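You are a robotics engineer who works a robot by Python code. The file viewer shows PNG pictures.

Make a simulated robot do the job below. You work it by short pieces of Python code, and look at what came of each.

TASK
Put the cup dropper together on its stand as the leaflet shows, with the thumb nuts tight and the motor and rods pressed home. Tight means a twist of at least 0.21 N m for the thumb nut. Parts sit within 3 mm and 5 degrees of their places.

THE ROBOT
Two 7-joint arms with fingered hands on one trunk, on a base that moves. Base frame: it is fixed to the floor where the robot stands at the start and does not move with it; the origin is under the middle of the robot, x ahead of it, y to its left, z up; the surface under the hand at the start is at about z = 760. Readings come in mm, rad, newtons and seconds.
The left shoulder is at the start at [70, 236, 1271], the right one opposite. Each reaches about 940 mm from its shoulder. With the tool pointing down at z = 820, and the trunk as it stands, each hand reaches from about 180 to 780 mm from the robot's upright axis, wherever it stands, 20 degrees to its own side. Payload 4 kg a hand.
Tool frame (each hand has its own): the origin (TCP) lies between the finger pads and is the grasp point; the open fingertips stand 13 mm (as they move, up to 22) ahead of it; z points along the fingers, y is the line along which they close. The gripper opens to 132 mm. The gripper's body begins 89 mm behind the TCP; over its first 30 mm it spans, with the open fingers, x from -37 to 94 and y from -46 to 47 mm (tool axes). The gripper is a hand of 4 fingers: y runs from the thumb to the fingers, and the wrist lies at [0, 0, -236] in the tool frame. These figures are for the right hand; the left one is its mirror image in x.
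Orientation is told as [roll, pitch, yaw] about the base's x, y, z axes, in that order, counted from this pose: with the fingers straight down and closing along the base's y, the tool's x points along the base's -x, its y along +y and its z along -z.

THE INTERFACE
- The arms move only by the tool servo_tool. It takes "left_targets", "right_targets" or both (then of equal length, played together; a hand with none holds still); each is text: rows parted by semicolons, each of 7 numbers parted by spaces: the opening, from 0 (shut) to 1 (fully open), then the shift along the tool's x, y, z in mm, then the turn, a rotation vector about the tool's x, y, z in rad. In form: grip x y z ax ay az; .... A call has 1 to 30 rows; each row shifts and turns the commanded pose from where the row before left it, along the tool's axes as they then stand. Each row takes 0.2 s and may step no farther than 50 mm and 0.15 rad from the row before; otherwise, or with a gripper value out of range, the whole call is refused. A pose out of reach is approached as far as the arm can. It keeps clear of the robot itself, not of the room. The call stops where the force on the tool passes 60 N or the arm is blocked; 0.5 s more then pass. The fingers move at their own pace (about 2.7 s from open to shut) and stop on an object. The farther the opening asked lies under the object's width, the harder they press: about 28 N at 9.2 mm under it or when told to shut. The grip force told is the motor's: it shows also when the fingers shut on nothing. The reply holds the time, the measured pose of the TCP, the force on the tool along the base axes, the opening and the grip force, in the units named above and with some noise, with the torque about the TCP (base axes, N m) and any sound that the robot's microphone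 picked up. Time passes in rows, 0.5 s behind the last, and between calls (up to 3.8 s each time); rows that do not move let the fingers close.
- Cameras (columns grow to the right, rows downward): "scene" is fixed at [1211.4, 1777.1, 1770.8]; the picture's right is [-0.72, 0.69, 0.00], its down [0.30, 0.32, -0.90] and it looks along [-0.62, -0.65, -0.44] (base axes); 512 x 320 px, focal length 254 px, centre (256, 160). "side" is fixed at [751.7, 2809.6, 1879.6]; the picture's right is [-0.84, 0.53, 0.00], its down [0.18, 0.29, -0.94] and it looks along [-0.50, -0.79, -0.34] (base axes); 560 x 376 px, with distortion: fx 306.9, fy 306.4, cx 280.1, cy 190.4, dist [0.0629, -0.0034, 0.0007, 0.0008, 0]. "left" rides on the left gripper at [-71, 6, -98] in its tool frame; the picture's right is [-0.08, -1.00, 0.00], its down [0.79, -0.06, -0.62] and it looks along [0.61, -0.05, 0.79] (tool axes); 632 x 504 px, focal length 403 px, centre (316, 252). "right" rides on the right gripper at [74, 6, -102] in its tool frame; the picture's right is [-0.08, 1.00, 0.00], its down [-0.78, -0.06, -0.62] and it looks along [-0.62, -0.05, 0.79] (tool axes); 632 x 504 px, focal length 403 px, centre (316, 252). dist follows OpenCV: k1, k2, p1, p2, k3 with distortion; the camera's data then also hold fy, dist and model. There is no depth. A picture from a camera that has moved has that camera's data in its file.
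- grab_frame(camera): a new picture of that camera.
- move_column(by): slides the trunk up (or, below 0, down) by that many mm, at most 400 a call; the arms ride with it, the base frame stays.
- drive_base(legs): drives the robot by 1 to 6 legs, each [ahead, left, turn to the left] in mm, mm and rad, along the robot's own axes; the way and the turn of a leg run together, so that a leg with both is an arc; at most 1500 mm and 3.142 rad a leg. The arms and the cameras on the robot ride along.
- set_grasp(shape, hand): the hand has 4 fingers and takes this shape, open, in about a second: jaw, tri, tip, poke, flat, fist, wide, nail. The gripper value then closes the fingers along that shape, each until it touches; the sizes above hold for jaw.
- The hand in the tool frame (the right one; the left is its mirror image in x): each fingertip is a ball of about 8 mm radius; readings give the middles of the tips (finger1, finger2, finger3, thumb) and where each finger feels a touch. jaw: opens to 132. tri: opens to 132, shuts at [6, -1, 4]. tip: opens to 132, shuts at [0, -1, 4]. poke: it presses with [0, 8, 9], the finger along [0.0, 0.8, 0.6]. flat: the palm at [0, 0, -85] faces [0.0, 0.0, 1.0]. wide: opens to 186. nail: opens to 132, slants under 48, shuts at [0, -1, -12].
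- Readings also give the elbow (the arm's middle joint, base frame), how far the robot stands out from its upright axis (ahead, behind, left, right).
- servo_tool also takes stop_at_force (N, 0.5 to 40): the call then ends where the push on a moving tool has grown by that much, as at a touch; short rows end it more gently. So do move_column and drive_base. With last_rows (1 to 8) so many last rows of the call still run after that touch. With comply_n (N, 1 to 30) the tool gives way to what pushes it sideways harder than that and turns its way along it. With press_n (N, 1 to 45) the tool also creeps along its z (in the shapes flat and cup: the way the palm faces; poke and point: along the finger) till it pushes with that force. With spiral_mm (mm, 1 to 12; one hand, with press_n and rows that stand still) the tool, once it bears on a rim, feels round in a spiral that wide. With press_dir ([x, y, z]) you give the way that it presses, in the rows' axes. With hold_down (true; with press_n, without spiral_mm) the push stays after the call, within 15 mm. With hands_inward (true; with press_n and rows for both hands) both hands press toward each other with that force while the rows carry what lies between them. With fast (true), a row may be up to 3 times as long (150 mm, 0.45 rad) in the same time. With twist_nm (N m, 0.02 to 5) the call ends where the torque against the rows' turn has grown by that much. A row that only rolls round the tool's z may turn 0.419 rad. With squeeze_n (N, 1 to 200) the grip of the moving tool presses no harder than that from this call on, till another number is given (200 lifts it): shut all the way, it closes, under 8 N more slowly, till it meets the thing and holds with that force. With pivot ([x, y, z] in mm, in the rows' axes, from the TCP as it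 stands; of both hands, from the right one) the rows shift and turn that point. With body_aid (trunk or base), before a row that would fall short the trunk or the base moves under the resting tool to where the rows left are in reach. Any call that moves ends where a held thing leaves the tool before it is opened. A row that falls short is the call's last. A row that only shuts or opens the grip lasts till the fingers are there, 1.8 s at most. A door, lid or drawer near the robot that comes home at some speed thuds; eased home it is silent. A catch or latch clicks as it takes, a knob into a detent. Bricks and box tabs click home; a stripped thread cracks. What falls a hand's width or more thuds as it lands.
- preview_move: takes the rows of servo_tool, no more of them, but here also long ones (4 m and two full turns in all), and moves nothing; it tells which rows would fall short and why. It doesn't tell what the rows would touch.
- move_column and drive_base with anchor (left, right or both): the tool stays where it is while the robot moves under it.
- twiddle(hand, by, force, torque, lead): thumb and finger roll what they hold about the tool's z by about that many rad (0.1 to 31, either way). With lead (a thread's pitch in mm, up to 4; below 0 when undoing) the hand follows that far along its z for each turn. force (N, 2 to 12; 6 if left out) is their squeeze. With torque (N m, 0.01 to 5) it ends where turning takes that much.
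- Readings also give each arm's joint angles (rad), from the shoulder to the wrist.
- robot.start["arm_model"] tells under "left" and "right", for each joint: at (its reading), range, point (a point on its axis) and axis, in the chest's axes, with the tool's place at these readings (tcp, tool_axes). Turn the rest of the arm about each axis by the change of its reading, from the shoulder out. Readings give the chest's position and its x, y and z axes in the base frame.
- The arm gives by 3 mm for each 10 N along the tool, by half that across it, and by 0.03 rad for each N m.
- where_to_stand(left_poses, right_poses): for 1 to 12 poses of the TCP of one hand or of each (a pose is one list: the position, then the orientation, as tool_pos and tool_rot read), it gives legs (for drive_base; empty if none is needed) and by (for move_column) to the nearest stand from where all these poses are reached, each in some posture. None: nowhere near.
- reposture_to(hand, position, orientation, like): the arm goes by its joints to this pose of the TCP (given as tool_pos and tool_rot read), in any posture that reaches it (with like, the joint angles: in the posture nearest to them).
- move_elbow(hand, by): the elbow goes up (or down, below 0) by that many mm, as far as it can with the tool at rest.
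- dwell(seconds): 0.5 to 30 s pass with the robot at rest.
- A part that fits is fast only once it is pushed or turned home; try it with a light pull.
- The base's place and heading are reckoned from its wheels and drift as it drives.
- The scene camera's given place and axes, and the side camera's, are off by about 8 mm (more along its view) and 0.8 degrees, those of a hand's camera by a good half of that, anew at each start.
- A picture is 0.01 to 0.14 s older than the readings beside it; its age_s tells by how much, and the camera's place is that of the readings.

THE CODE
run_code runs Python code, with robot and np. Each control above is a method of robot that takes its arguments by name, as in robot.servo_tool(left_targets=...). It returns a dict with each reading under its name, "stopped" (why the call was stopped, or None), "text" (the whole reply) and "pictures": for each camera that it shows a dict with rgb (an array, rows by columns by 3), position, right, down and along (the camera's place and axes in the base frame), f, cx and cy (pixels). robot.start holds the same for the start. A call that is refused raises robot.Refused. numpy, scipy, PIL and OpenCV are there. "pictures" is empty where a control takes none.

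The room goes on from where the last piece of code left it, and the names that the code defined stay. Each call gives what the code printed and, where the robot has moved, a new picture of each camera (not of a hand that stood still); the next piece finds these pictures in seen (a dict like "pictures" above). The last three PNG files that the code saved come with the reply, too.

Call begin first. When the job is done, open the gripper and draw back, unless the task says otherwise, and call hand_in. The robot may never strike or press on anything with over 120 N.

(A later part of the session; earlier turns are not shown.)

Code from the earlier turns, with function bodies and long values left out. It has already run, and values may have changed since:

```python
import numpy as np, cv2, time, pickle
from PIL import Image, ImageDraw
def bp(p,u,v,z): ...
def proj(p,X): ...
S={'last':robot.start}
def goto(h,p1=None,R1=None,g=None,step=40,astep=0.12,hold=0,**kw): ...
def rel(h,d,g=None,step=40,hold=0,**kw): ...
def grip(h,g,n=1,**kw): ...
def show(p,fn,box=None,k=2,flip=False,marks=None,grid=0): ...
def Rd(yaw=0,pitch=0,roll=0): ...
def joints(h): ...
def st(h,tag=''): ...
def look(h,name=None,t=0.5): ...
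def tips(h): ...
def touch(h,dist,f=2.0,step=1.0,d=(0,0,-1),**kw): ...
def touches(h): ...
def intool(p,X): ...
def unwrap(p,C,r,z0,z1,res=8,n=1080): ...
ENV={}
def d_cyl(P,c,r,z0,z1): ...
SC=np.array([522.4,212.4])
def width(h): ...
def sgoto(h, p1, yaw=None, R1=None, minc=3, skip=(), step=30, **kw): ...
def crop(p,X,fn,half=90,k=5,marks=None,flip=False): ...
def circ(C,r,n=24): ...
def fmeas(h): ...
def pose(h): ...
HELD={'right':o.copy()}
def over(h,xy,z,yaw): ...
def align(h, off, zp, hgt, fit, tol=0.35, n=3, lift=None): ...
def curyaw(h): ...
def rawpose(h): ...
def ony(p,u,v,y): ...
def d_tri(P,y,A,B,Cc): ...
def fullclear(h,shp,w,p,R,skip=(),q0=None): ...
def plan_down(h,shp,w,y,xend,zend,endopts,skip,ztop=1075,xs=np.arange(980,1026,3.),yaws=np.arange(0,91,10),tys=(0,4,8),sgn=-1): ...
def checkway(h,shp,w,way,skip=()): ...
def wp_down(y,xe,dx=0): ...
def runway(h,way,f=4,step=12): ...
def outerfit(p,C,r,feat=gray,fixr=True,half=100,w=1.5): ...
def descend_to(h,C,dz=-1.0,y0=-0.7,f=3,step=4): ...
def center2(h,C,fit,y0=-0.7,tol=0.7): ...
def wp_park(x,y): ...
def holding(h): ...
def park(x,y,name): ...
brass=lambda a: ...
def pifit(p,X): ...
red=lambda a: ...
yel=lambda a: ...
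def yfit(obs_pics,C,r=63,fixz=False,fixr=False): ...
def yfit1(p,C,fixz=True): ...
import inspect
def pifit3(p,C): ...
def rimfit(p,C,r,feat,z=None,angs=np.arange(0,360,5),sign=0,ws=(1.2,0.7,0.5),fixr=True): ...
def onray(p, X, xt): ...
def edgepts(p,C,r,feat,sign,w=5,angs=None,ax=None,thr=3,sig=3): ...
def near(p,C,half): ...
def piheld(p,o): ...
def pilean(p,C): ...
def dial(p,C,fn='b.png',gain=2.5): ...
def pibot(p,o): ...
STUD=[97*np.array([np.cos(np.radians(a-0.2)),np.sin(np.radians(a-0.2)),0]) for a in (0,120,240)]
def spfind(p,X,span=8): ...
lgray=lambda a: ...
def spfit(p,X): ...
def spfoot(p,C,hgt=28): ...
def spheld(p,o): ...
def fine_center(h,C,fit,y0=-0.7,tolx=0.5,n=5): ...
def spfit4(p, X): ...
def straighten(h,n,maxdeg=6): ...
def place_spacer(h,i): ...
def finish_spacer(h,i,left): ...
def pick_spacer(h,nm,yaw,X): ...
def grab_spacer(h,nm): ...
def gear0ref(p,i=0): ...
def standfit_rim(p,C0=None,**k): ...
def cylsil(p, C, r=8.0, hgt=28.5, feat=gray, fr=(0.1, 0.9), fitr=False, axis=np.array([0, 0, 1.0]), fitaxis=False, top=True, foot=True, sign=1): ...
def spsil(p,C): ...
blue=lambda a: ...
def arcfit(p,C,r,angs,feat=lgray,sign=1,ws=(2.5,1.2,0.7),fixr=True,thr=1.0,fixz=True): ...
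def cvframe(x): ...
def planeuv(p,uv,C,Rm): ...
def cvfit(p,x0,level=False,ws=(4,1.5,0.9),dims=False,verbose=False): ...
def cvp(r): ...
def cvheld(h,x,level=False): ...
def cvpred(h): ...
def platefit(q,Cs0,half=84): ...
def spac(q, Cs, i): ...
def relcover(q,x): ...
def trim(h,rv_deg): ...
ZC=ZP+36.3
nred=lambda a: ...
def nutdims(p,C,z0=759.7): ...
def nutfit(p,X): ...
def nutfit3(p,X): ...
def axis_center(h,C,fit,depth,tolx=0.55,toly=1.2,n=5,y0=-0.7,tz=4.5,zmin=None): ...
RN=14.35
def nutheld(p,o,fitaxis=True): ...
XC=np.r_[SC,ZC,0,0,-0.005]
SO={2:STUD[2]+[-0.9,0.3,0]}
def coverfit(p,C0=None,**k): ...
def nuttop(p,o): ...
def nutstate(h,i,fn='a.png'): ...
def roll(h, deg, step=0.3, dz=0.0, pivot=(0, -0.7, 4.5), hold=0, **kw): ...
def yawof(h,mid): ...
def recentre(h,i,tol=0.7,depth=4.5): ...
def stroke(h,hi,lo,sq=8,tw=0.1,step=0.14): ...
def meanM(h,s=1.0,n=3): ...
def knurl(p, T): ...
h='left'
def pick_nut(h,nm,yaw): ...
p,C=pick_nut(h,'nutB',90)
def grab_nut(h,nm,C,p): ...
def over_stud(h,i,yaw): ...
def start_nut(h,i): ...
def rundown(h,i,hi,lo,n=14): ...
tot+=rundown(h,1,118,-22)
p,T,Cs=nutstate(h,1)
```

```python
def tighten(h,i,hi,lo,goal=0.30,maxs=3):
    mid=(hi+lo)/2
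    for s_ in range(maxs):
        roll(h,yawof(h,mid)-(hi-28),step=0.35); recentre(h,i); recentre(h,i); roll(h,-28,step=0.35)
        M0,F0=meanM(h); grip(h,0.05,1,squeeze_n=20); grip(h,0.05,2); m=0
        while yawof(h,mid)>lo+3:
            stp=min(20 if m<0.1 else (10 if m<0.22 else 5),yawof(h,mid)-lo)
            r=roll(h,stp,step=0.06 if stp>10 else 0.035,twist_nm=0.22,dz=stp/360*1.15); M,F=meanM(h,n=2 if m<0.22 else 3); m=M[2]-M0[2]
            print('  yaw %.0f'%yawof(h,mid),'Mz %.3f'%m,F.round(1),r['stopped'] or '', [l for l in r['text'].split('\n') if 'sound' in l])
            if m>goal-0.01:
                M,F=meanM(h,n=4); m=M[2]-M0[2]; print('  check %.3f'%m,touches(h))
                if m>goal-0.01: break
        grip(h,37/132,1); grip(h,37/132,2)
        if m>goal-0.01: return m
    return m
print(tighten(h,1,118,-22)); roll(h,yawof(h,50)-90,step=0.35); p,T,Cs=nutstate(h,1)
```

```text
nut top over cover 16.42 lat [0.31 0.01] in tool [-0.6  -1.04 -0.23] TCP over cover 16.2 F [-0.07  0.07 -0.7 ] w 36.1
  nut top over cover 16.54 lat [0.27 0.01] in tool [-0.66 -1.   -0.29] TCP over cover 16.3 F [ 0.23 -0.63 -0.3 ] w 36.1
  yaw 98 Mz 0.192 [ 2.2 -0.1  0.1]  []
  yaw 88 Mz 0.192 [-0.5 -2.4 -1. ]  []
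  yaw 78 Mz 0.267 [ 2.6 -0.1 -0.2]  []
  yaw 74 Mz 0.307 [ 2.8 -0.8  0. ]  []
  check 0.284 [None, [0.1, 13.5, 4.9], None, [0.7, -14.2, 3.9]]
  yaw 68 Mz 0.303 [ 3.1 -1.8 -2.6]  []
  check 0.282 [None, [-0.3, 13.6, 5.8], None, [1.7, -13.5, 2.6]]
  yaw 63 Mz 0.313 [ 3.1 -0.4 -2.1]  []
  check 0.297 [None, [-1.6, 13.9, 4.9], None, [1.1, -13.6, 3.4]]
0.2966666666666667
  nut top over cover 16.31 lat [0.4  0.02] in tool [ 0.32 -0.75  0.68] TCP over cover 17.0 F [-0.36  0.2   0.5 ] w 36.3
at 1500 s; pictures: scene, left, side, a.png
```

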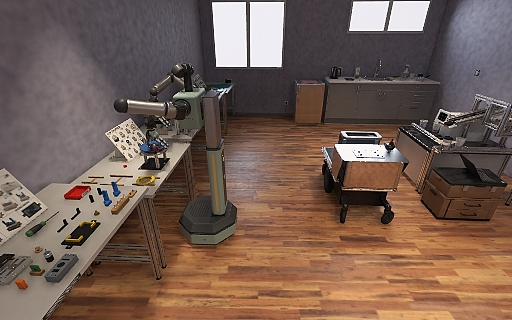

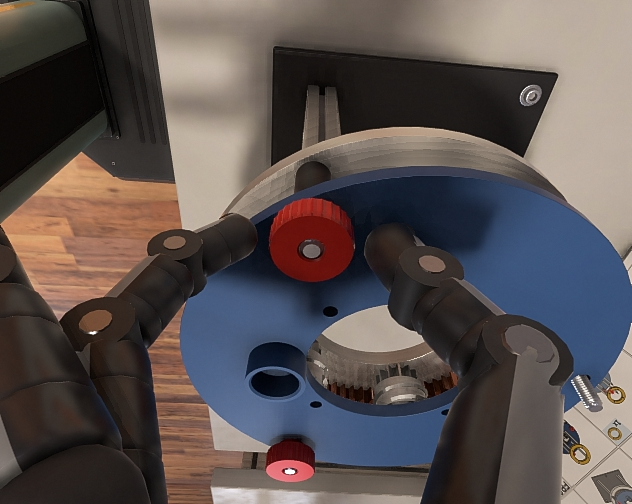

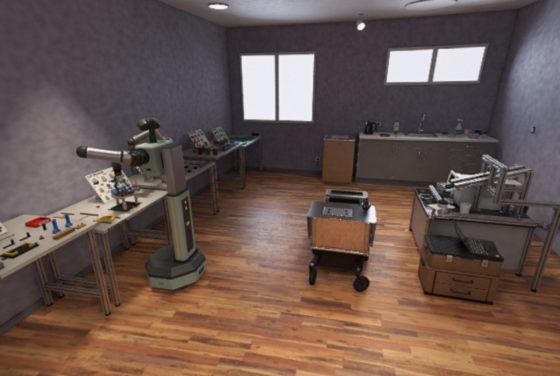

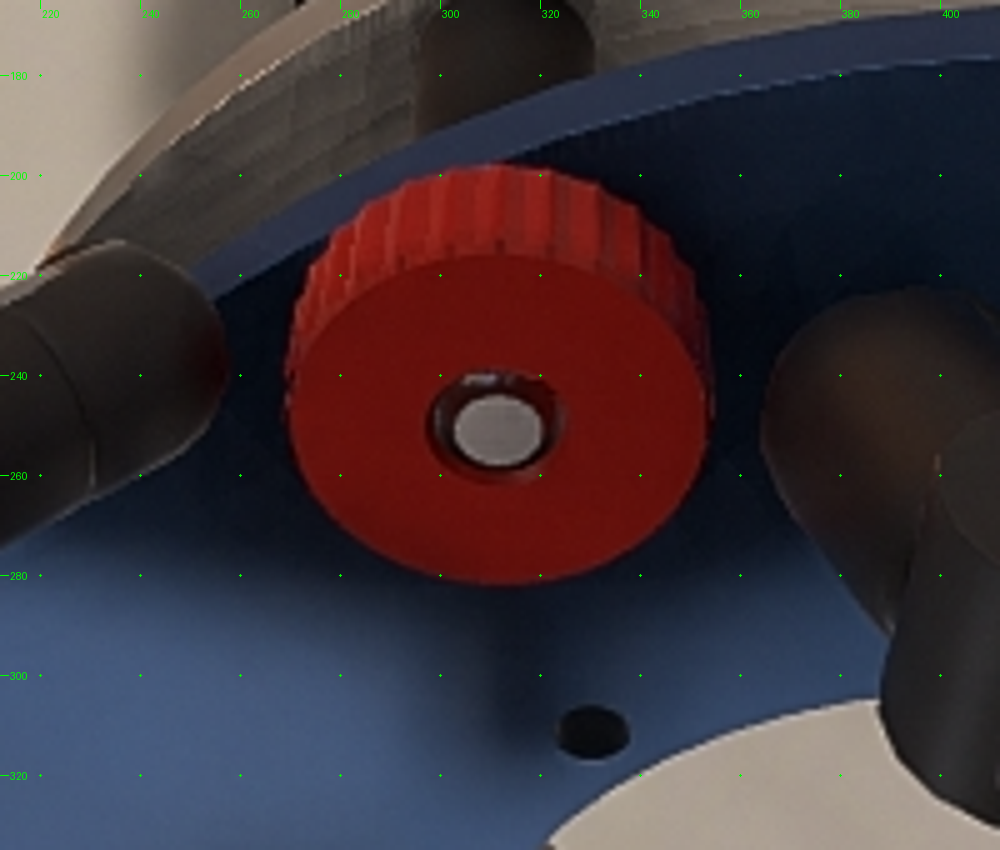

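```python
rel(h,[0,0,45],step=8,stop_at_force=4)
ENV['nut1']=(d_cyl,SC+STUD[1][:2],14.5,ZC,ZC+17)
sgoto(h,[560,330,1000],100,step=25); grip(h,40/132,1)
p,C=pick_nut(h,'nutA',120)
```

```text
[763.04 285.99 774.5 ] 25.0 0.06 (array([762.38, 286.96, 775.94]), (0.33, 66))
[761.16 287.13 774.5 ] 0.04 (array([761.34, 286.64, 773.84]), (0.33, 64))
 l t 1513.6 p [761.  286.9 775.4] rpy(deg) [ -0.1  -0.3 120.3] F [ 0.9 -0.8 -0.1] M [-0.02 -0.01 -0.01] w 39.2 ff 0.1 stop None
[762.46 287.3  774.5 ] 0.06 [ 0.42 -1.45  0.9 ] [761.87 288.16 775.59] (0.23, 67) [-0.63 -1.39 -0.18]
at 1514 s; pictures: scene, left, side, a.png
```

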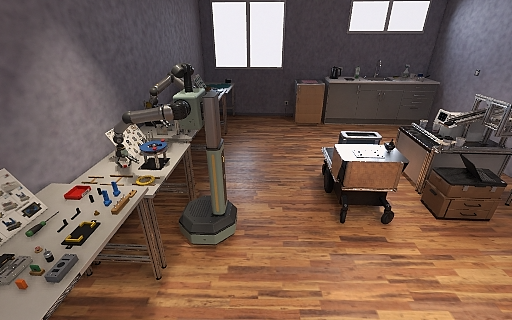

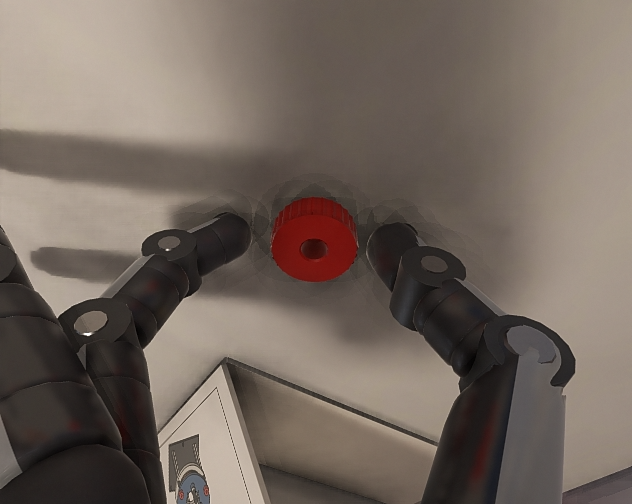

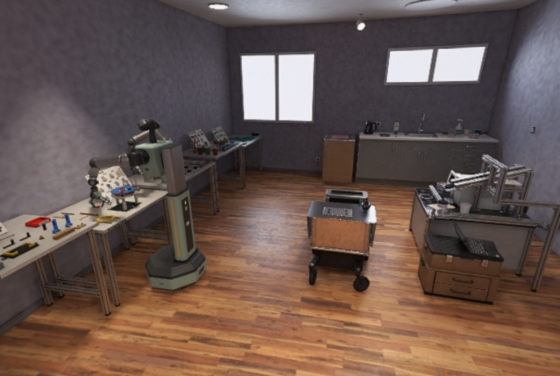

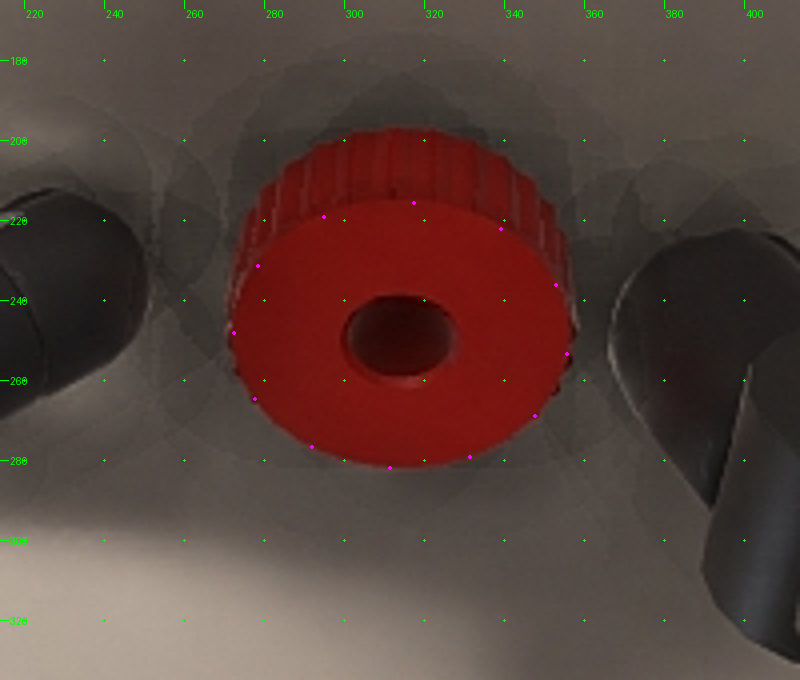

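```python
rel(h,[-0.2,0.5,-0.5],step=1,stop_at_force=3); p=look(h); C,e=nutfit3(p,C); print(intool(p,C))
grab_nut(h,'nutA',C,p); p,X=over_stud(h,0,45); print(joints(h))
```

```text
[-0.62 -1.34 -0.15]
25.0 [None, [-0.1, 13.1, 5.2], None, [-0.4, -13.8, 2.8]]
   lean [ 1.5 -1.4] 0.04 0.07 28
[ 0.16 -0.36 -0.16] [None, [0.3, 12.9, 5.8], None, [0.0, -14.9, 3.0]]
   lean [-3.5 -2. ] 0.04 0.06 27
[ 0.18 -0.28 -0.16] [None, [0.7, 13.4, 4.9], None, [0.5, -13.4, 3.4]]
    O [0 0 0] 44 107.71
    O [ 0.  0. -8.] 36 107.56
    I [0 0 0] 55 46.07
    I [ 0.  0. -8.] 37 46.37
    h [37.5 37.5  0. ] 30 3.29
    h [-37.5 -37.5   0. ] 30 3.26
C [522.55 212.31 932.22] tilt [ 0. -0.] ang -0.65  (0.19, 'OOIIhh', 232)
[ 2.02  0.29 -2.06  1.86 -1.11  0.32 -0.83]
at 1524 s; pictures: scene, left, side, a.png, b.png
```

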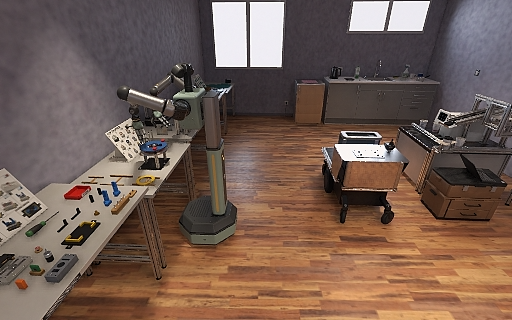

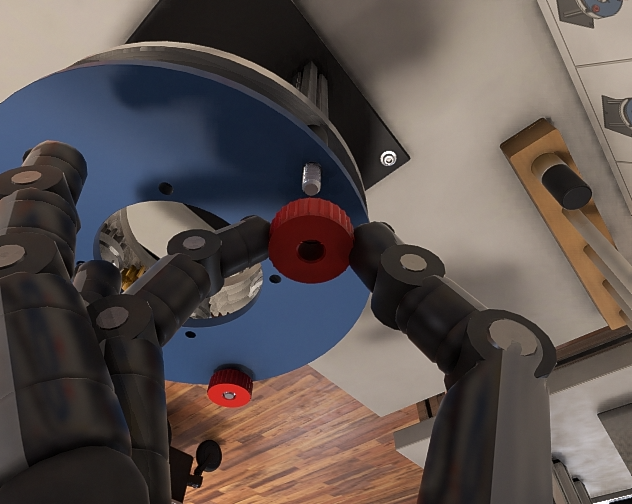

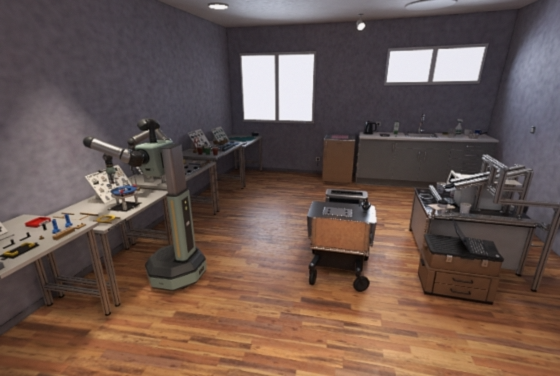

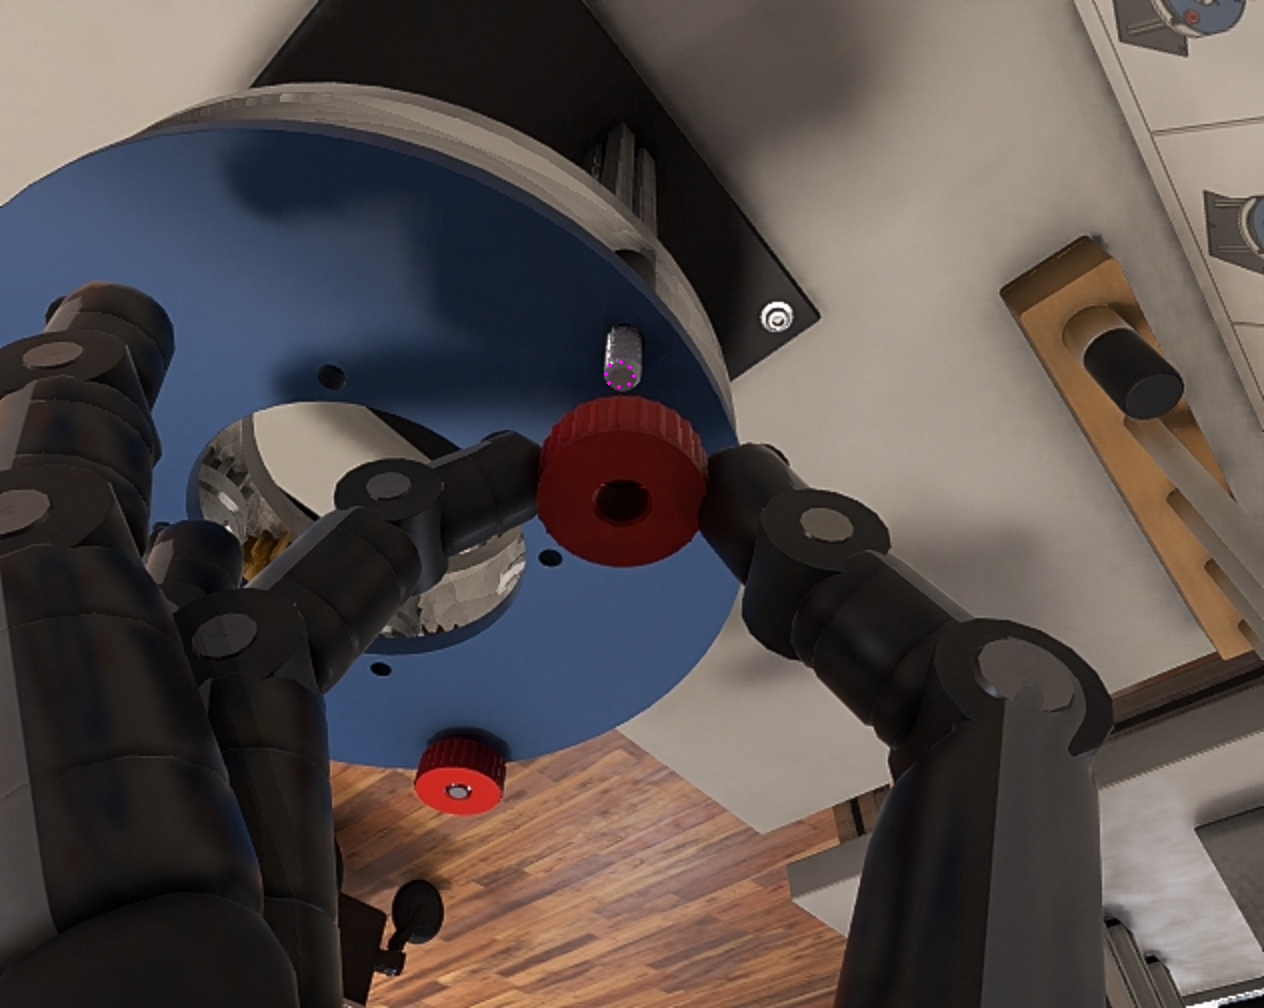

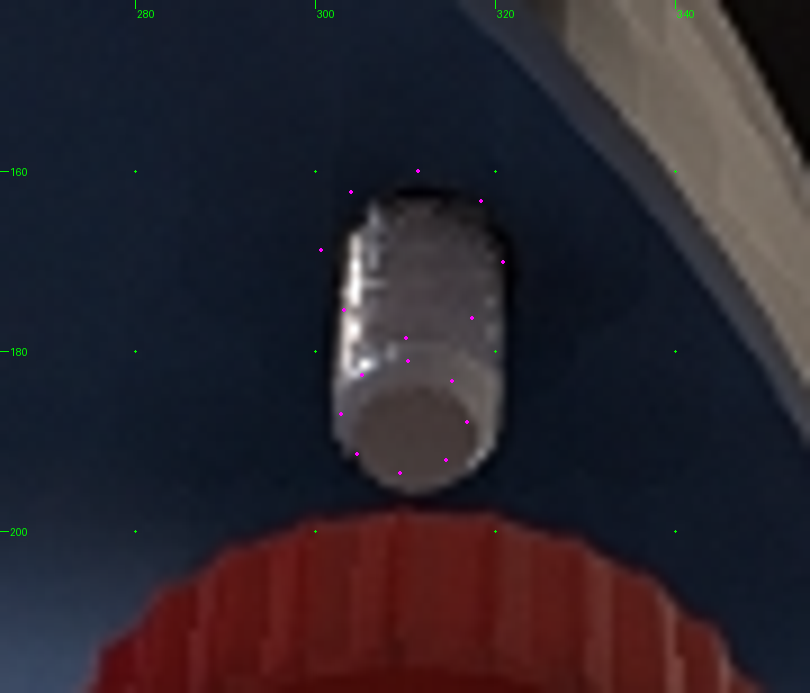

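```python
Sx=bp(p,311.2,189.7,X[2]+16.7); SO[0]=STUD[0]+(Sx-X)*[1,1,0]; print(SO[0])
o,e,C=nuttop(p,HELD[h]); n=S['n'].copy(); n[:2]*=0.6; straighten(h,n/np.linalg.norm(n))
p,T,Cs=start_nut(h,0); print(touches(h))
```

```text
[96.68 -1.52  0.  ]
   lean [-3.5 -2. ] 0.04 0.06 27
   lean [-4.8 -2.1] 0.04 0.06 27
  stand [522.78 213.32 932.19] 0.19 233 held [ 0.71 -0.16 -0.14] 0.04 d [-0.24 -0.26] gap 28.4
   lean [-5.2 -3.6] 0.06 0.11 28
  stand [523.75 213.95 931.21] 0.17 239 held [ 0.68 -0.26 -0.14] 0.06 d [0.28 0.66] gap 3.7
   lean [-5.2 -3.7] 0.05 0.14 28
  stand [523.58 213.56 931.93] 0.16 238 held [ 0.69 -0.25 -0.14] 0.05 d [0.12 0.15] gap 3.0
  STOP: stopped in row 19 (left hand): the force on the tool changed by as muc
 l t 1532.6 p [619.1 211.3 951.5] rpy(deg) [ 0.4  2.4 45. ] F [-2.2  0.2 -0.3] M [ 0.01  0.01 -0.01] w 24.7 ff 6.3 stop stopped in row 19 (left hand): the force on the tool changed by as much as was asked; the commanded pose now lies on the row's line, as far along as the tool got
  nut top over cover 20.37 lat [-0.1  0.1] in tool [-0.14  0.25 -0.74] TCP over cover 19.6 F [-3.53 -0.21  0.2 ] w 24.7
[None, [-0.4, 13.5, 5.0], None, [-0.6, -13.7, 2.8]]
at 1533 s; pictures: scene, left, side, a.png
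```

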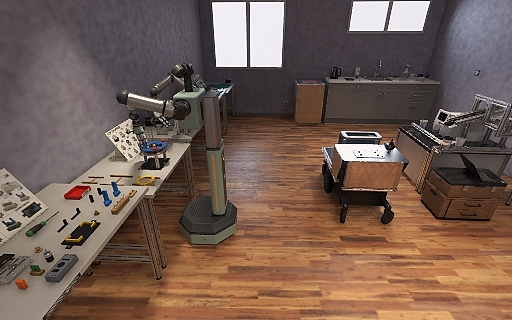

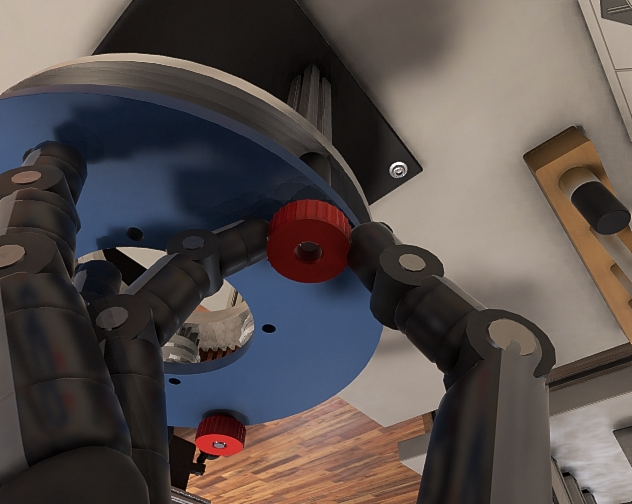

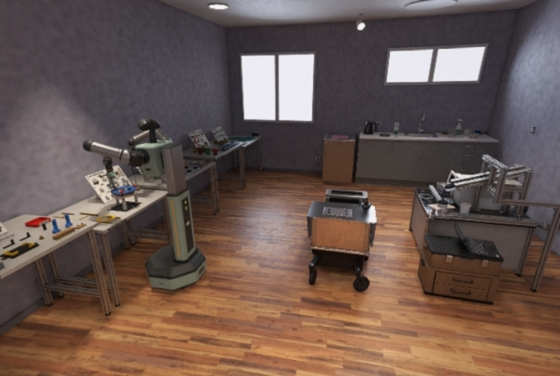

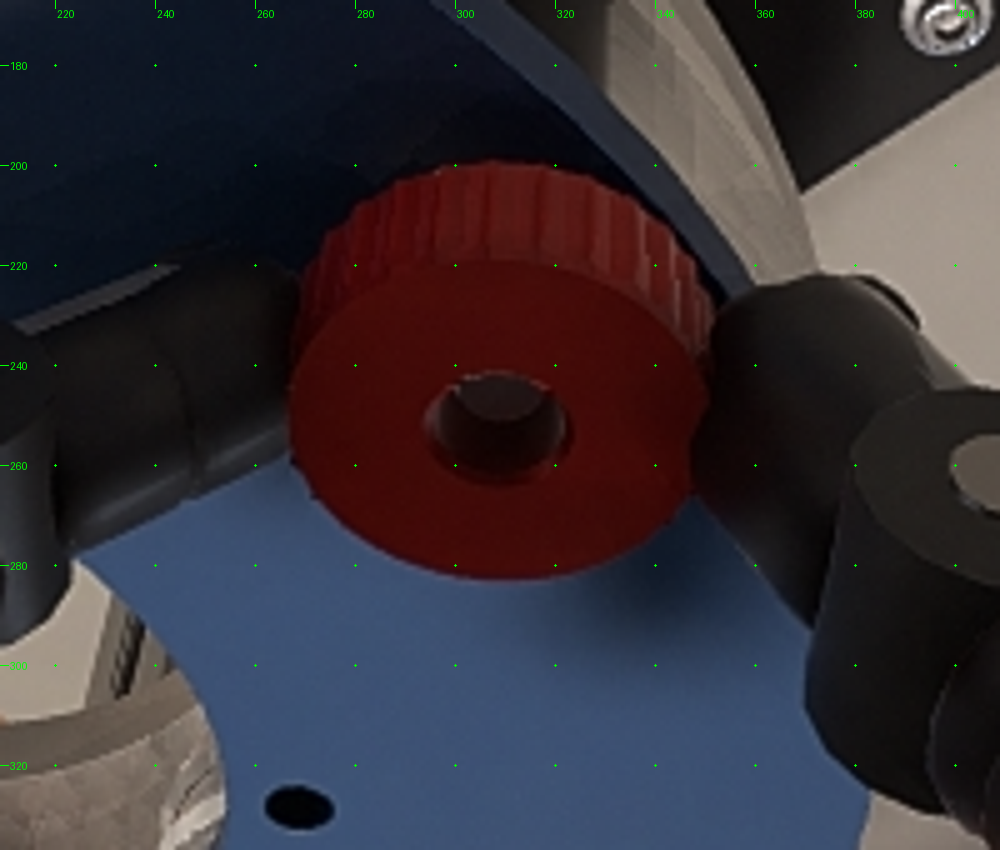

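```python
grip(h,37/132,1); grip(h,37/132,2)
t,R=pose(h); goto(h,t,Rd(np.radians(45)),hold=1); st(h)
def rundown(h,i,hi,lo,look_at,n=14,tot=0):
    for k in range(n):
        roll(h,yawof(h,(hi+lo)/2)-look_at,step=0.35)
        z=recentre(h,i); s_,dn=stroke(h,hi,lo,tw=0.1); tot+=dn
        if s_ or tot>1330: break
    return tot
tot=rundown(h,0,128,-20,45,n=5); print(tot)
roll(h,yawof(h,50)-45,step=0.35); p,T,Cs=nutstate(h,0)
```

```text
l t 1536.2 p [619.8 211.2 952. ] rpy(deg) [ 0.3 -0.2 45. ] F [ 0.1 -0.6  0.2] M [-0.01  0.02 -0.03] w 36.3 ff 0.0 stop None
  nut top over cover 20.48 lat [-0.12  0.12] in tool [ 0.46  0.73 -0.12] TCP over cover 20.4 F [-0.2  -0.78 -0.4 ] w 36.3
 stroke 148 deg F grip [-0.84 -0.58  0.3 ] F [ 1.91 -3.36  0.3 ] M [0.01 0.01 0.05] w 22.7 
  nut top over cover 19.82 lat [-0.13  0.11] in tool [ 0.43 -1.84 -0.32] TCP over cover 19.5 F [-0.48 -0.51 -0.4 ] w 34.9
 stroke 148 deg F grip [-0.73  1.12  0.1 ] F [ 2.36 -1.15 -0.5 ] M [-0.01  0.02  0.06] w 21.2 
  nut top over cover 19.34 lat [-0.3   0.28] in tool [ 0.03 -1.48  1.1 ] TCP over cover 20.4 F [ 0.37 -0.63  0.  ] w 37.0
 stroke 148 deg F grip [-0.48 -0.79 -0.5 ] F [-1.84  0.1   0.3 ] M [ 0.01 -0.03  0.01] w 23.0 
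  nut top over cover 18.73 lat [-0.19  0.18] in tool [ 0.18 -0.72  0.54] TCP over cover 19.3 F [0.69 0.86 0.4 ] w 35.9
 stroke 148 deg F grip [-0.21 -0.22  0.7 ] F [-1.08  0.9   0.  ] M [ 0.03 -0.01  0.  ] w 23.5 
  nut top over cover 18.26 lat [-0.26  0.25] in tool [0.64 0.   1.43] TCP over cover 19.7 F [-0.12 -0.99  0.  ] w 35.8
 stroke 148 deg F grip [-0.86  0.69 -1.3 ] F [ 2.   -0.81  0.  ] M [-0.02 -0.04  0.05] w 23.4 
739.860400852432
  nut top over cover 17.57 lat [-0.32  0.29] in tool [-0.86 -0.68 -0.21] TCP over cover 17.4 F [-0.84 -0.44  0.9 ] w 35.9
at 1599 s; pictures: scene, left, side, a.png
```

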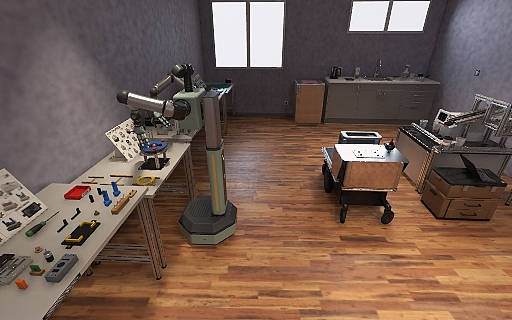

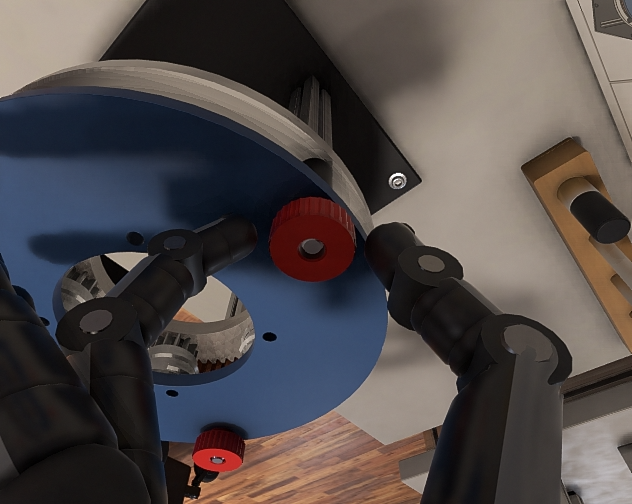

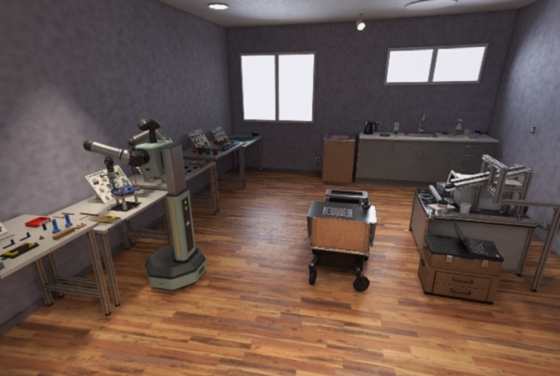

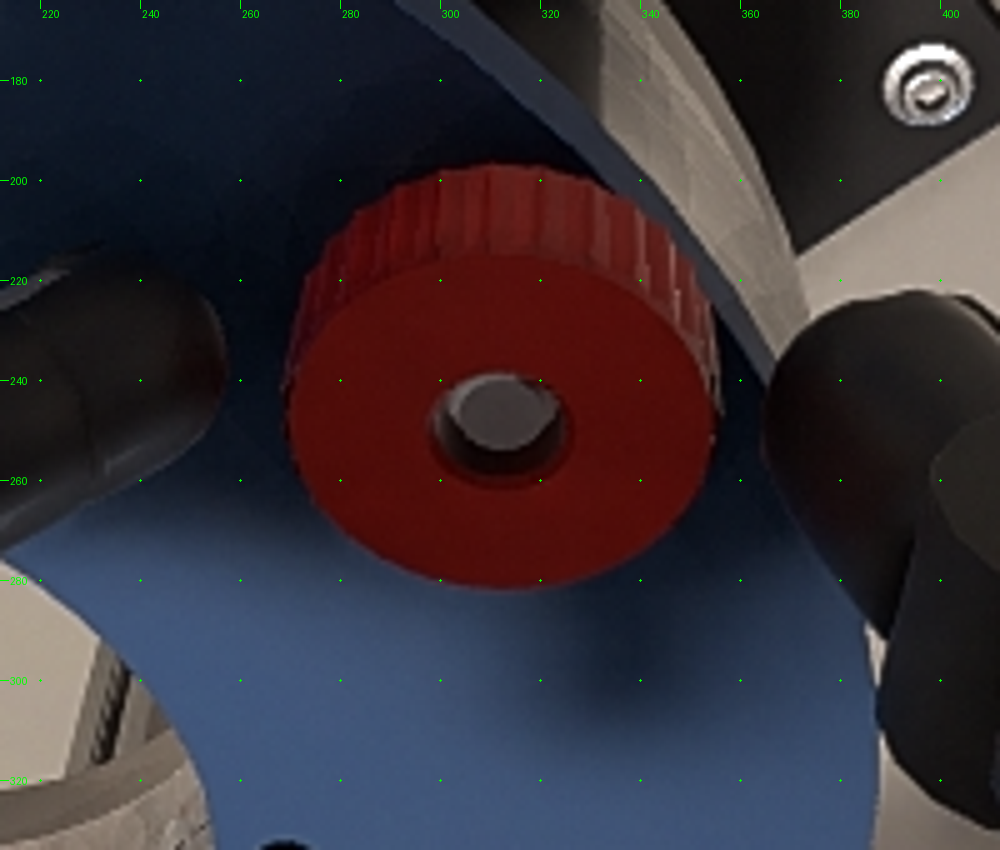

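```python
tot=rundown(h,0,128,-20,45,n=5,tot=tot); print(tot)
print(tighten(h,0,100,-20,goal=0.31)); roll(h,yawof(h,50)-45,step=0.35); p,T,Cs=nutstate(h,0)
```

```text
nut top over cover 17.93 lat [-0.22  0.21] in tool [-0.04 -0.9  -0.16] TCP over cover 17.8 F [ 0.14  0.   -0.7 ] w 35.9
 stroke 148 deg F grip [ 0.18 -1.69 -0.6 ] F [ 0.44 -0.7   0.3 ] M [-0.01 -0.03  0.03] w 24.2 
  nut top over cover 17.44 lat [-0.29  0.27] in tool [-0.37 -0.48  1.4 ] TCP over cover 18.8 F [-0.29  0.14  0.1 ] w 35.4
 stroke 148 deg F grip [-1.14  0.54  0.8 ] F [-0.09 -2.27 -0.2 ] M [-0.01  0.01  0.01] w 21.9 
  nut top over cover 16.99 lat [-0.19  0.17] in tool [ 1.77 -1.96 -0.07] TCP over cover 16.9 F [ 0.15 -0.28  0.1 ] w 35.4
 stroke 148 deg F grip [0.96 1.29 0.1 ] F [0.8  2.14 0.4 ] M [0.05 0.01 0.05] w 21.4 
  nut top over cover 16.39 lat [-0.31  0.29] in tool [-2.25 -0.21  0.5 ] TCP over cover 16.9 F [0.7  0.44 0.7 ] w 37.0
 stroke 148 deg F grip [-0.82 -1.29 -0.2 ] F [-0.17 -1.91  0.  ] M [-0.01  0.01  0.01] w 24.0 
1332.2987610177033
  nut top over cover 16.03 lat [-0.09  0.03] in tool [-0.1  -0.82  0.69] TCP over cover 16.7 F [-0.15  0.42  0.3 ] w 36.8
  nut top over cover 16.11 lat [-0.06  0.02] in tool [-0.15 -0.81  0.77] TCP over cover 16.9 F [0.42 0.29 0.1 ] w 36.8
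  yaw 80 Mz 0.040 [-0.1  0.7  0.4]  []
  yaw 60 Mz 0.035 [-1.1 -1.3 -0.5]  []
  yaw 40 Mz 0.080 [ 0.9 -1.3 -0.3]  []
  yaw 20 Mz 0.125 [-0.1 -3.4  0.4]  []
  yaw 10 Mz 0.160 [ 2.6 -1.6  0.4]  []
  yaw 0 Mz 0.190 [-0.7 -1.6 -0.8]  []
  yaw -10 Mz 0.210 [-1.  -1.2 -0.4]  []
  yaw -19 Mz 0.280 [-1.7 -2.9  0. ]  []
  nut top over cover 15.78 lat [-0.05  0.01] in tool [0.26 0.11 1.52] TCP over cover 17.3 F [-0.42 -0.29 -0.5 ] w 37.4
  nut top over cover 15.67 lat [-0.08  0.02] in tool [-0.67 -0.47 -0.11] TCP over cover 15.6 F [ 0.42  0.29 -0.7 ] w 37.4
  yaw 80 Mz 0.193 [ 2.2 -1.   0.4]  []
  yaw 70 Mz 0.283 [ 2.9 -0.7  0.3]  []
  yaw 65 Mz 0.297 [2.7 0.7 0.2]  []
  yaw 60 Mz 0.320 [ 2.7 -0.2  0.1]  []
  check 0.326 [None, [-0.7, 12.8, 4.2], None, [1.9, -14.9, 3.0]]
0.3258333333333333
  nut top over cover 15.59 lat [-0.29  0.27] in tool [-0.62 -0.76  0.5 ] TCP over cover 16.1 F [-0.06 -0.64 -0.9 ] w 37.3
at 1699 s; pictures: scene, side, a.png
```

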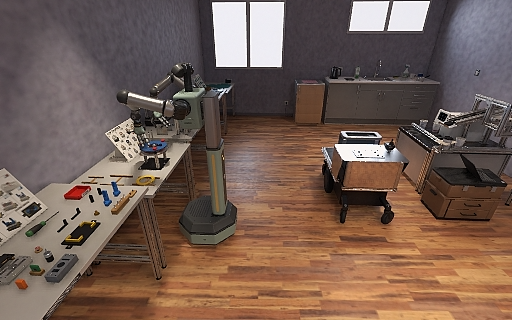

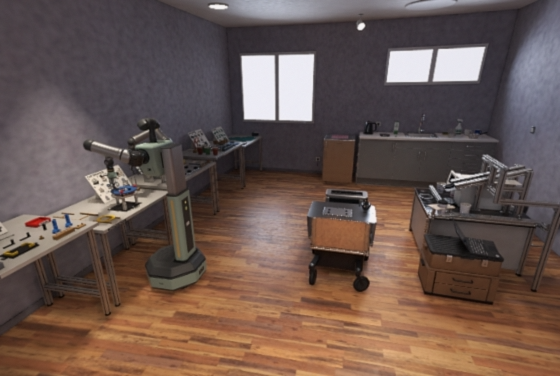

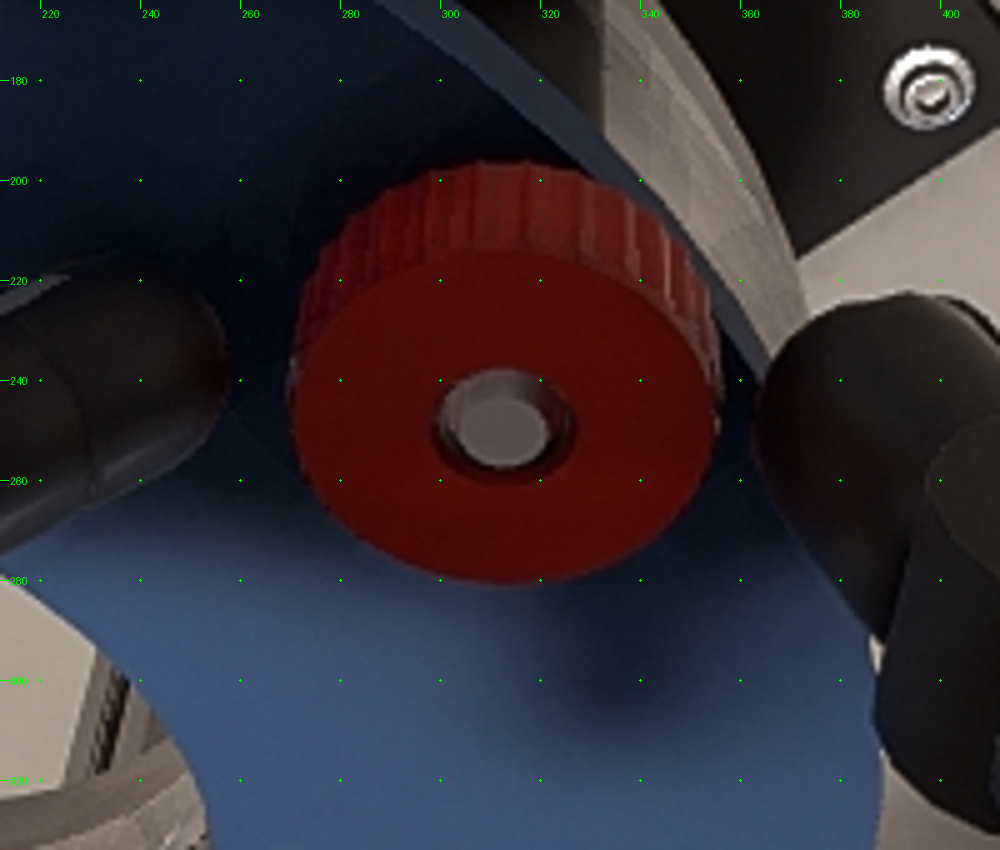

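```python
rel(h,[0,0,45],step=8,stop_at_force=4)
ENV['nut0']=(d_cyl,SC+STUD[0][:2],14.5,ZC,ZC+17)
def retry(h,i,yaw,hi,lo):
    sgoto(h,[*(SC+STUD[i][:2]),985],yaw,step=20); grip(h,40/132,1); sgoto(h,[*(SC+STUD[i][:2]),965],yaw,step=8)
    p=look(h); Cs,e,m=coverfit(p); T=Cs+SO[i]+[0,0,15.6]; descend_to(h,T,dz=1.0,step=2); HELD[h]=np.array([0,-0.7,1.0])
    m=tighten(h,i,hi,lo,goal=0.30,maxs=1); rel(h,[0,0,45],step=8,stop_at_force=4); return m
print(retry('left',1,90,118,-22))
sgoto('left',[560,450,1020],100,step=25)
print(retry('right',2,120,160,72))
```

```text
nut top over cover 16.57 lat [0.35 0.02] in tool [-1.26 -2.57 -0.41] TCP over cover 16.2 F [ 0.63  0.08 -0.9 ] w 40.9
  nut top over cover 16.21 lat [0.61 0.03] in tool [ 0.75 -0.72 -0.56] TCP over cover 15.6 F [-1.2  -0.24 -0.3 ] w 40.9
  yaw 98 Mz 0.225 [ 2.9  1.  -0.4]  []
  yaw 94 Mz 0.280 [3.  1.4 0.3]  []
  yaw 89 Mz 0.297 [ 2.8  2.3 -0.2]  []
  check 0.302 [None, [-1.5, 12.8, 5.2], None, [0.6, -15.0, 3.0]]
0.3025
  nut top over cover 14.83 lat [-0.6  -0.42] in tool [ 0.82 -1.51  1.51] TCP over cover 16.3 F [-0.91 -0.51 -0.3 ] w 40.7
  nut top over cover 15.08 lat [-0.54 -0.39] in tool [-0.41 -0.54  0.04] TCP over cover 15.1 F [-0.11 -1.42 -0.1 ] w 40.7
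  STOP: stopped in row 6 (right hand): the torque grew by the amount asked; th
  yaw 146 Mz 0.158 [-0.3  0.6  0.6] stopped in row 6 (right hand): the torque grew by the amount asked; the commanded pose is now the measured one []
  yaw 136 Mz 0.183 [-0.4  0.5  0.2]  []
  yaw 126 Mz 0.178 [ 4.6 -4.2 -0.6]  []
  yaw 116 Mz 0.308 [ 4.2 -7.1  0. ]  []
  check 0.293 [None, [-1.1, 12.8, 5.7], None, [0.6, -15.3, 3.0]]
0.2933333333333334
at 1764 s; pictures: scene, right, left, side
```

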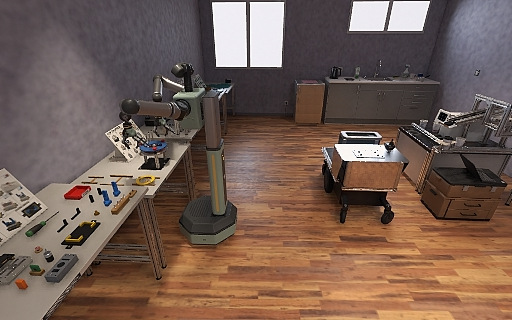

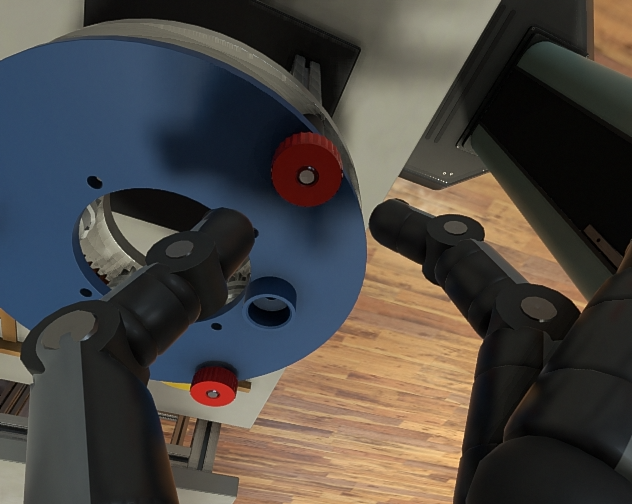

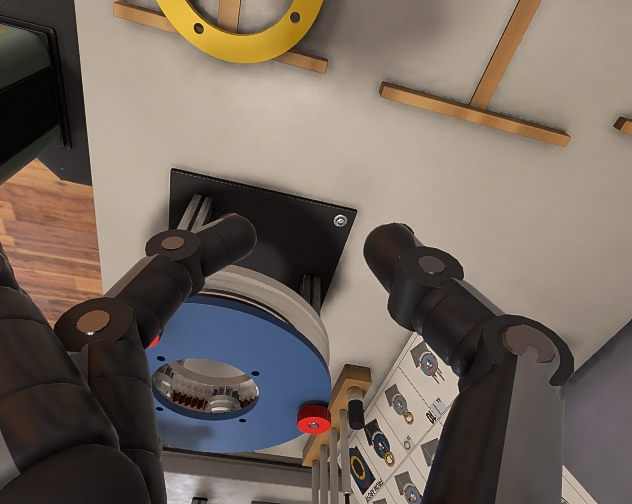

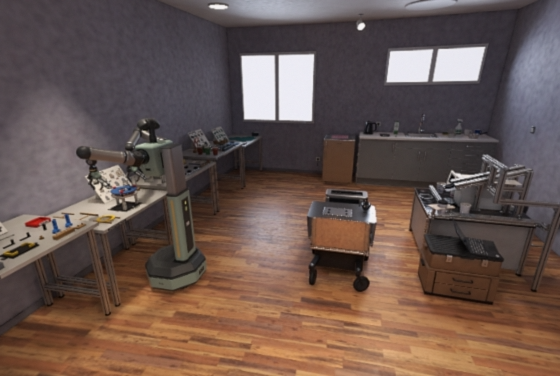

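```python
h='right'
sgoto(h,[*(SC+STUD[2][:2]),965],130,step=8)
p=look(h); Cs,e,m=coverfit(p); T=Cs+SO[2]+[0,0,15.0]; descend_to(h,T,dz=1.0,step=2); HELD[h]=np.array([0,-0.7,1.0])
recentre(h,2); recentre(h,2); p,T,Cs=nutstate(h,2,None); print(knurl(p,T)[24])
M0,F0=meanM(h); grip(h,0.05,1,squeeze_n=22); grip(h,0.05,2)
ims=[]
for k in range(12):
    M,F=meanM(h,n=3); p=look(h); t,R=p['tool']
    C,rr,e,n=arcfit(p,T,RN,near(p,T,62)+180,feat=nred,sign=-1,ws=(2.5,1.0,0.7))
    print(round(curyaw(h),1),'Mz %.3f'%(M-M0)[2],F.round(1),knurl(p,C)[24],tips(h)[[1,3],0])
    im=unwrap(p,C,14.3,C[2]-10,C[2]+1,res=5,n=2880)[:,(280-25)*8:(280+50)*8]; ims.append(np.clip(im*2.2,0,255).astype(np.uint8))
    if (M-M0)[2]>0.31: break
    r=roll(h,4,step=0.03,twist_nm=0.15)
grip(h,37/132,1); grip(h,37/132,2); p=look(h); C,rr,e,n=arcfit(p,T,RN,near(p,T,62)+180,feat=nred,sign=-1,ws=(2.5,1.0,0.7)); print('released',knurl(p,C)[24])
im=unwrap(p,C,14.3,C[2]-10,C[2]+1,res=5,n=2880)[:,(280-25)*8:(280+50)*8]; ims.append(np.clip(im*2.2,0,255).astype(np.uint8))
Image.fromarray(np.vstack(ims)).save('a.png')
```

```text
nut top over cover 14.91 lat [-0.5  -0.34] in tool [ 0.16 -0.06  0.9 ] TCP over cover 15.8 F [ 0.57 -0.27 -0.3 ] w 39.0
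  nut top over cover 14.86 lat [-0.54 -0.37] in tool [ 0.1  -0.02  0.19] TCP over cover 15.0 F [ 0.29 -0.14 -0.4 ] w 39.0
  nut top over cover 14.90 lat [-0.48 -0.32] in tool [-0.12  0.03 -0.28] TCP over cover 14.6 F [-0.06 -0.64  0.  ] w 39.0
(539, np.float64(10.8))
129.9 Mz 0.000 [-5.1  5.6 -0.6] (521, np.float64(12.4)) [-0.3 -0.4]
126.3 Mz 0.100 [-3.8  9.  -0.1] (528, np.float64(11.3)) [ 0.8 -0.4]
122.3 Mz 0.003 [-7.1 13.   0.1] (490, np.float64(11.9)) [0.8 0. ]
118.3 Mz 0.070 [-4.7 11.9 -0.1] (446, np.float64(12.6)) [-0.2  0. ]
114.5 Mz 0.183 [-5.9 14.7 -0.3] (396, np.float64(13.2)) [-0.2  0. ]
110.6 Mz 0.247 [-4.7 17.   0.1] (377, np.float64(13.0)) [-0.2  0. ]
106.7 Mz 0.260 [-3.7 18.1  0.2] (253, np.float64(1.4)) [-0.2  0. ]
102.4 Mz 0.090 [-5.6 21.8  0. ] (205, np.float64(1.2)) [-0.1  0.3]
98.6 Mz 0.190 [-4.3 25.7 -0. ] (366, np.float64(8.8)) [-0.1  0. ]
94.8 Mz 0.240 [-2.5 26.1 -0.2] (120, np.float64(14.7)) [-0.3  0. ]
90.8 Mz 0.297 [ 0.1 26.1  0.3] (143, np.float64(12.2)) [-0.3  0. ]
86.2 Mz 0.170 [ 0.8 28.6  0.3] (192, np.float64(6.8)) [-0.3  0.1]
released (213, np.float64(14.3))
at 1813 s; pictures: scene, right, side, a.png
```

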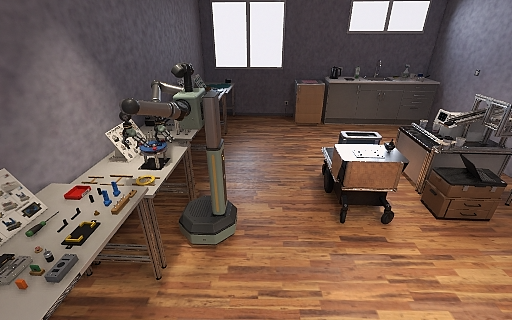

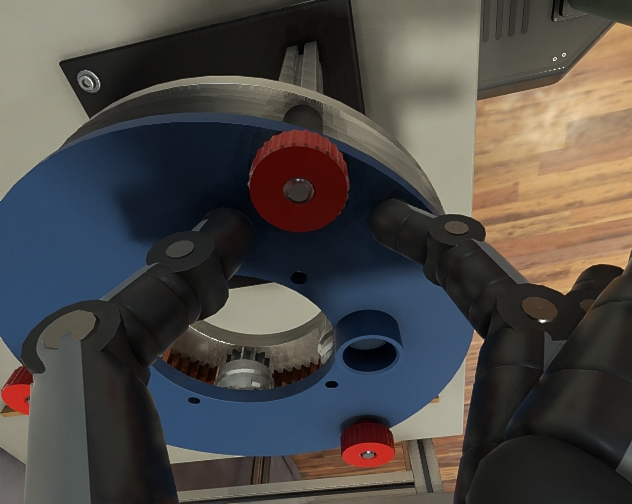

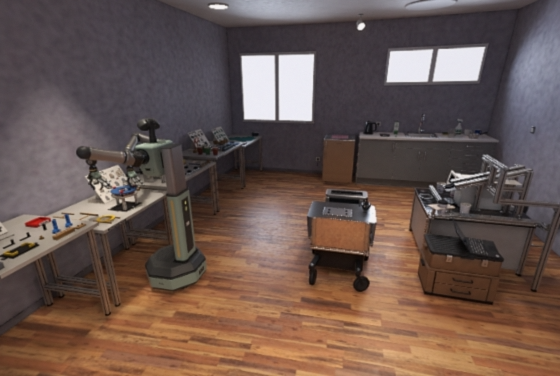

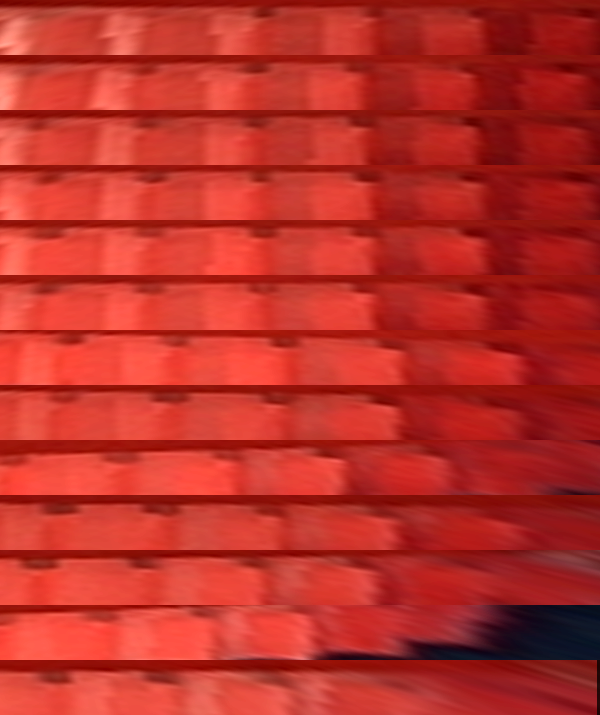

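```python
st(h); print(S['last']['text']); print(rawpose(h))
p=look(h); Cs,e,m=coverfit(p); print(Cs,e,m, intool(p,Cs+SO[2]+[0,0,15]))
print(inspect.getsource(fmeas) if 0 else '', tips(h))
```

```text
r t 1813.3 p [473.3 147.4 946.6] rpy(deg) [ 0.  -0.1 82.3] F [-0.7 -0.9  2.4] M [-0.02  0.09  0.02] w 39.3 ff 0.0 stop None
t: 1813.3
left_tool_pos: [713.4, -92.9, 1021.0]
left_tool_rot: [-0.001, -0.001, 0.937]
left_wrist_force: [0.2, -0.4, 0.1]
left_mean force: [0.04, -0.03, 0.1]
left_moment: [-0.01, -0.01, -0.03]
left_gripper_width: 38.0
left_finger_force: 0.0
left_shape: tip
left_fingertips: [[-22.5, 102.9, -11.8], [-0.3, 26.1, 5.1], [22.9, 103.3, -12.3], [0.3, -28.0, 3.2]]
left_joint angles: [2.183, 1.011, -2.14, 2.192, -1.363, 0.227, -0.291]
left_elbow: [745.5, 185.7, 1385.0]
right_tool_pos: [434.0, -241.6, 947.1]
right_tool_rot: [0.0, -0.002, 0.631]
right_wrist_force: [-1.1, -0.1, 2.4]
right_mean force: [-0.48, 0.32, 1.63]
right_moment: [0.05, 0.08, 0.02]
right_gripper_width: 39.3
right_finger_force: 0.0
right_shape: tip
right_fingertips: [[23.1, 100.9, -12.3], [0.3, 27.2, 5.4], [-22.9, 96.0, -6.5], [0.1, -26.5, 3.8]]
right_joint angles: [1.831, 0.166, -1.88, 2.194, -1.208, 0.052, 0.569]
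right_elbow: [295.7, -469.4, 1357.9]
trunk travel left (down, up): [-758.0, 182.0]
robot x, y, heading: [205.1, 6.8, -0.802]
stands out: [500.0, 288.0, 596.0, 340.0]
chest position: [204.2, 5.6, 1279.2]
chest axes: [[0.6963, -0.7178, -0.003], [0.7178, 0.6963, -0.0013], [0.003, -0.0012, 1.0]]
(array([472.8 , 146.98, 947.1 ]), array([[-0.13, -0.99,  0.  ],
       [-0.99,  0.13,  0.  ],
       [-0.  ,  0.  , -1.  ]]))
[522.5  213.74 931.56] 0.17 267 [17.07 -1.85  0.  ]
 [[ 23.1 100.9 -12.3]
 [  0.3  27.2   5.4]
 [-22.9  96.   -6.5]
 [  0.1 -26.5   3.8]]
at 1814 s; pictures: scene, side
```

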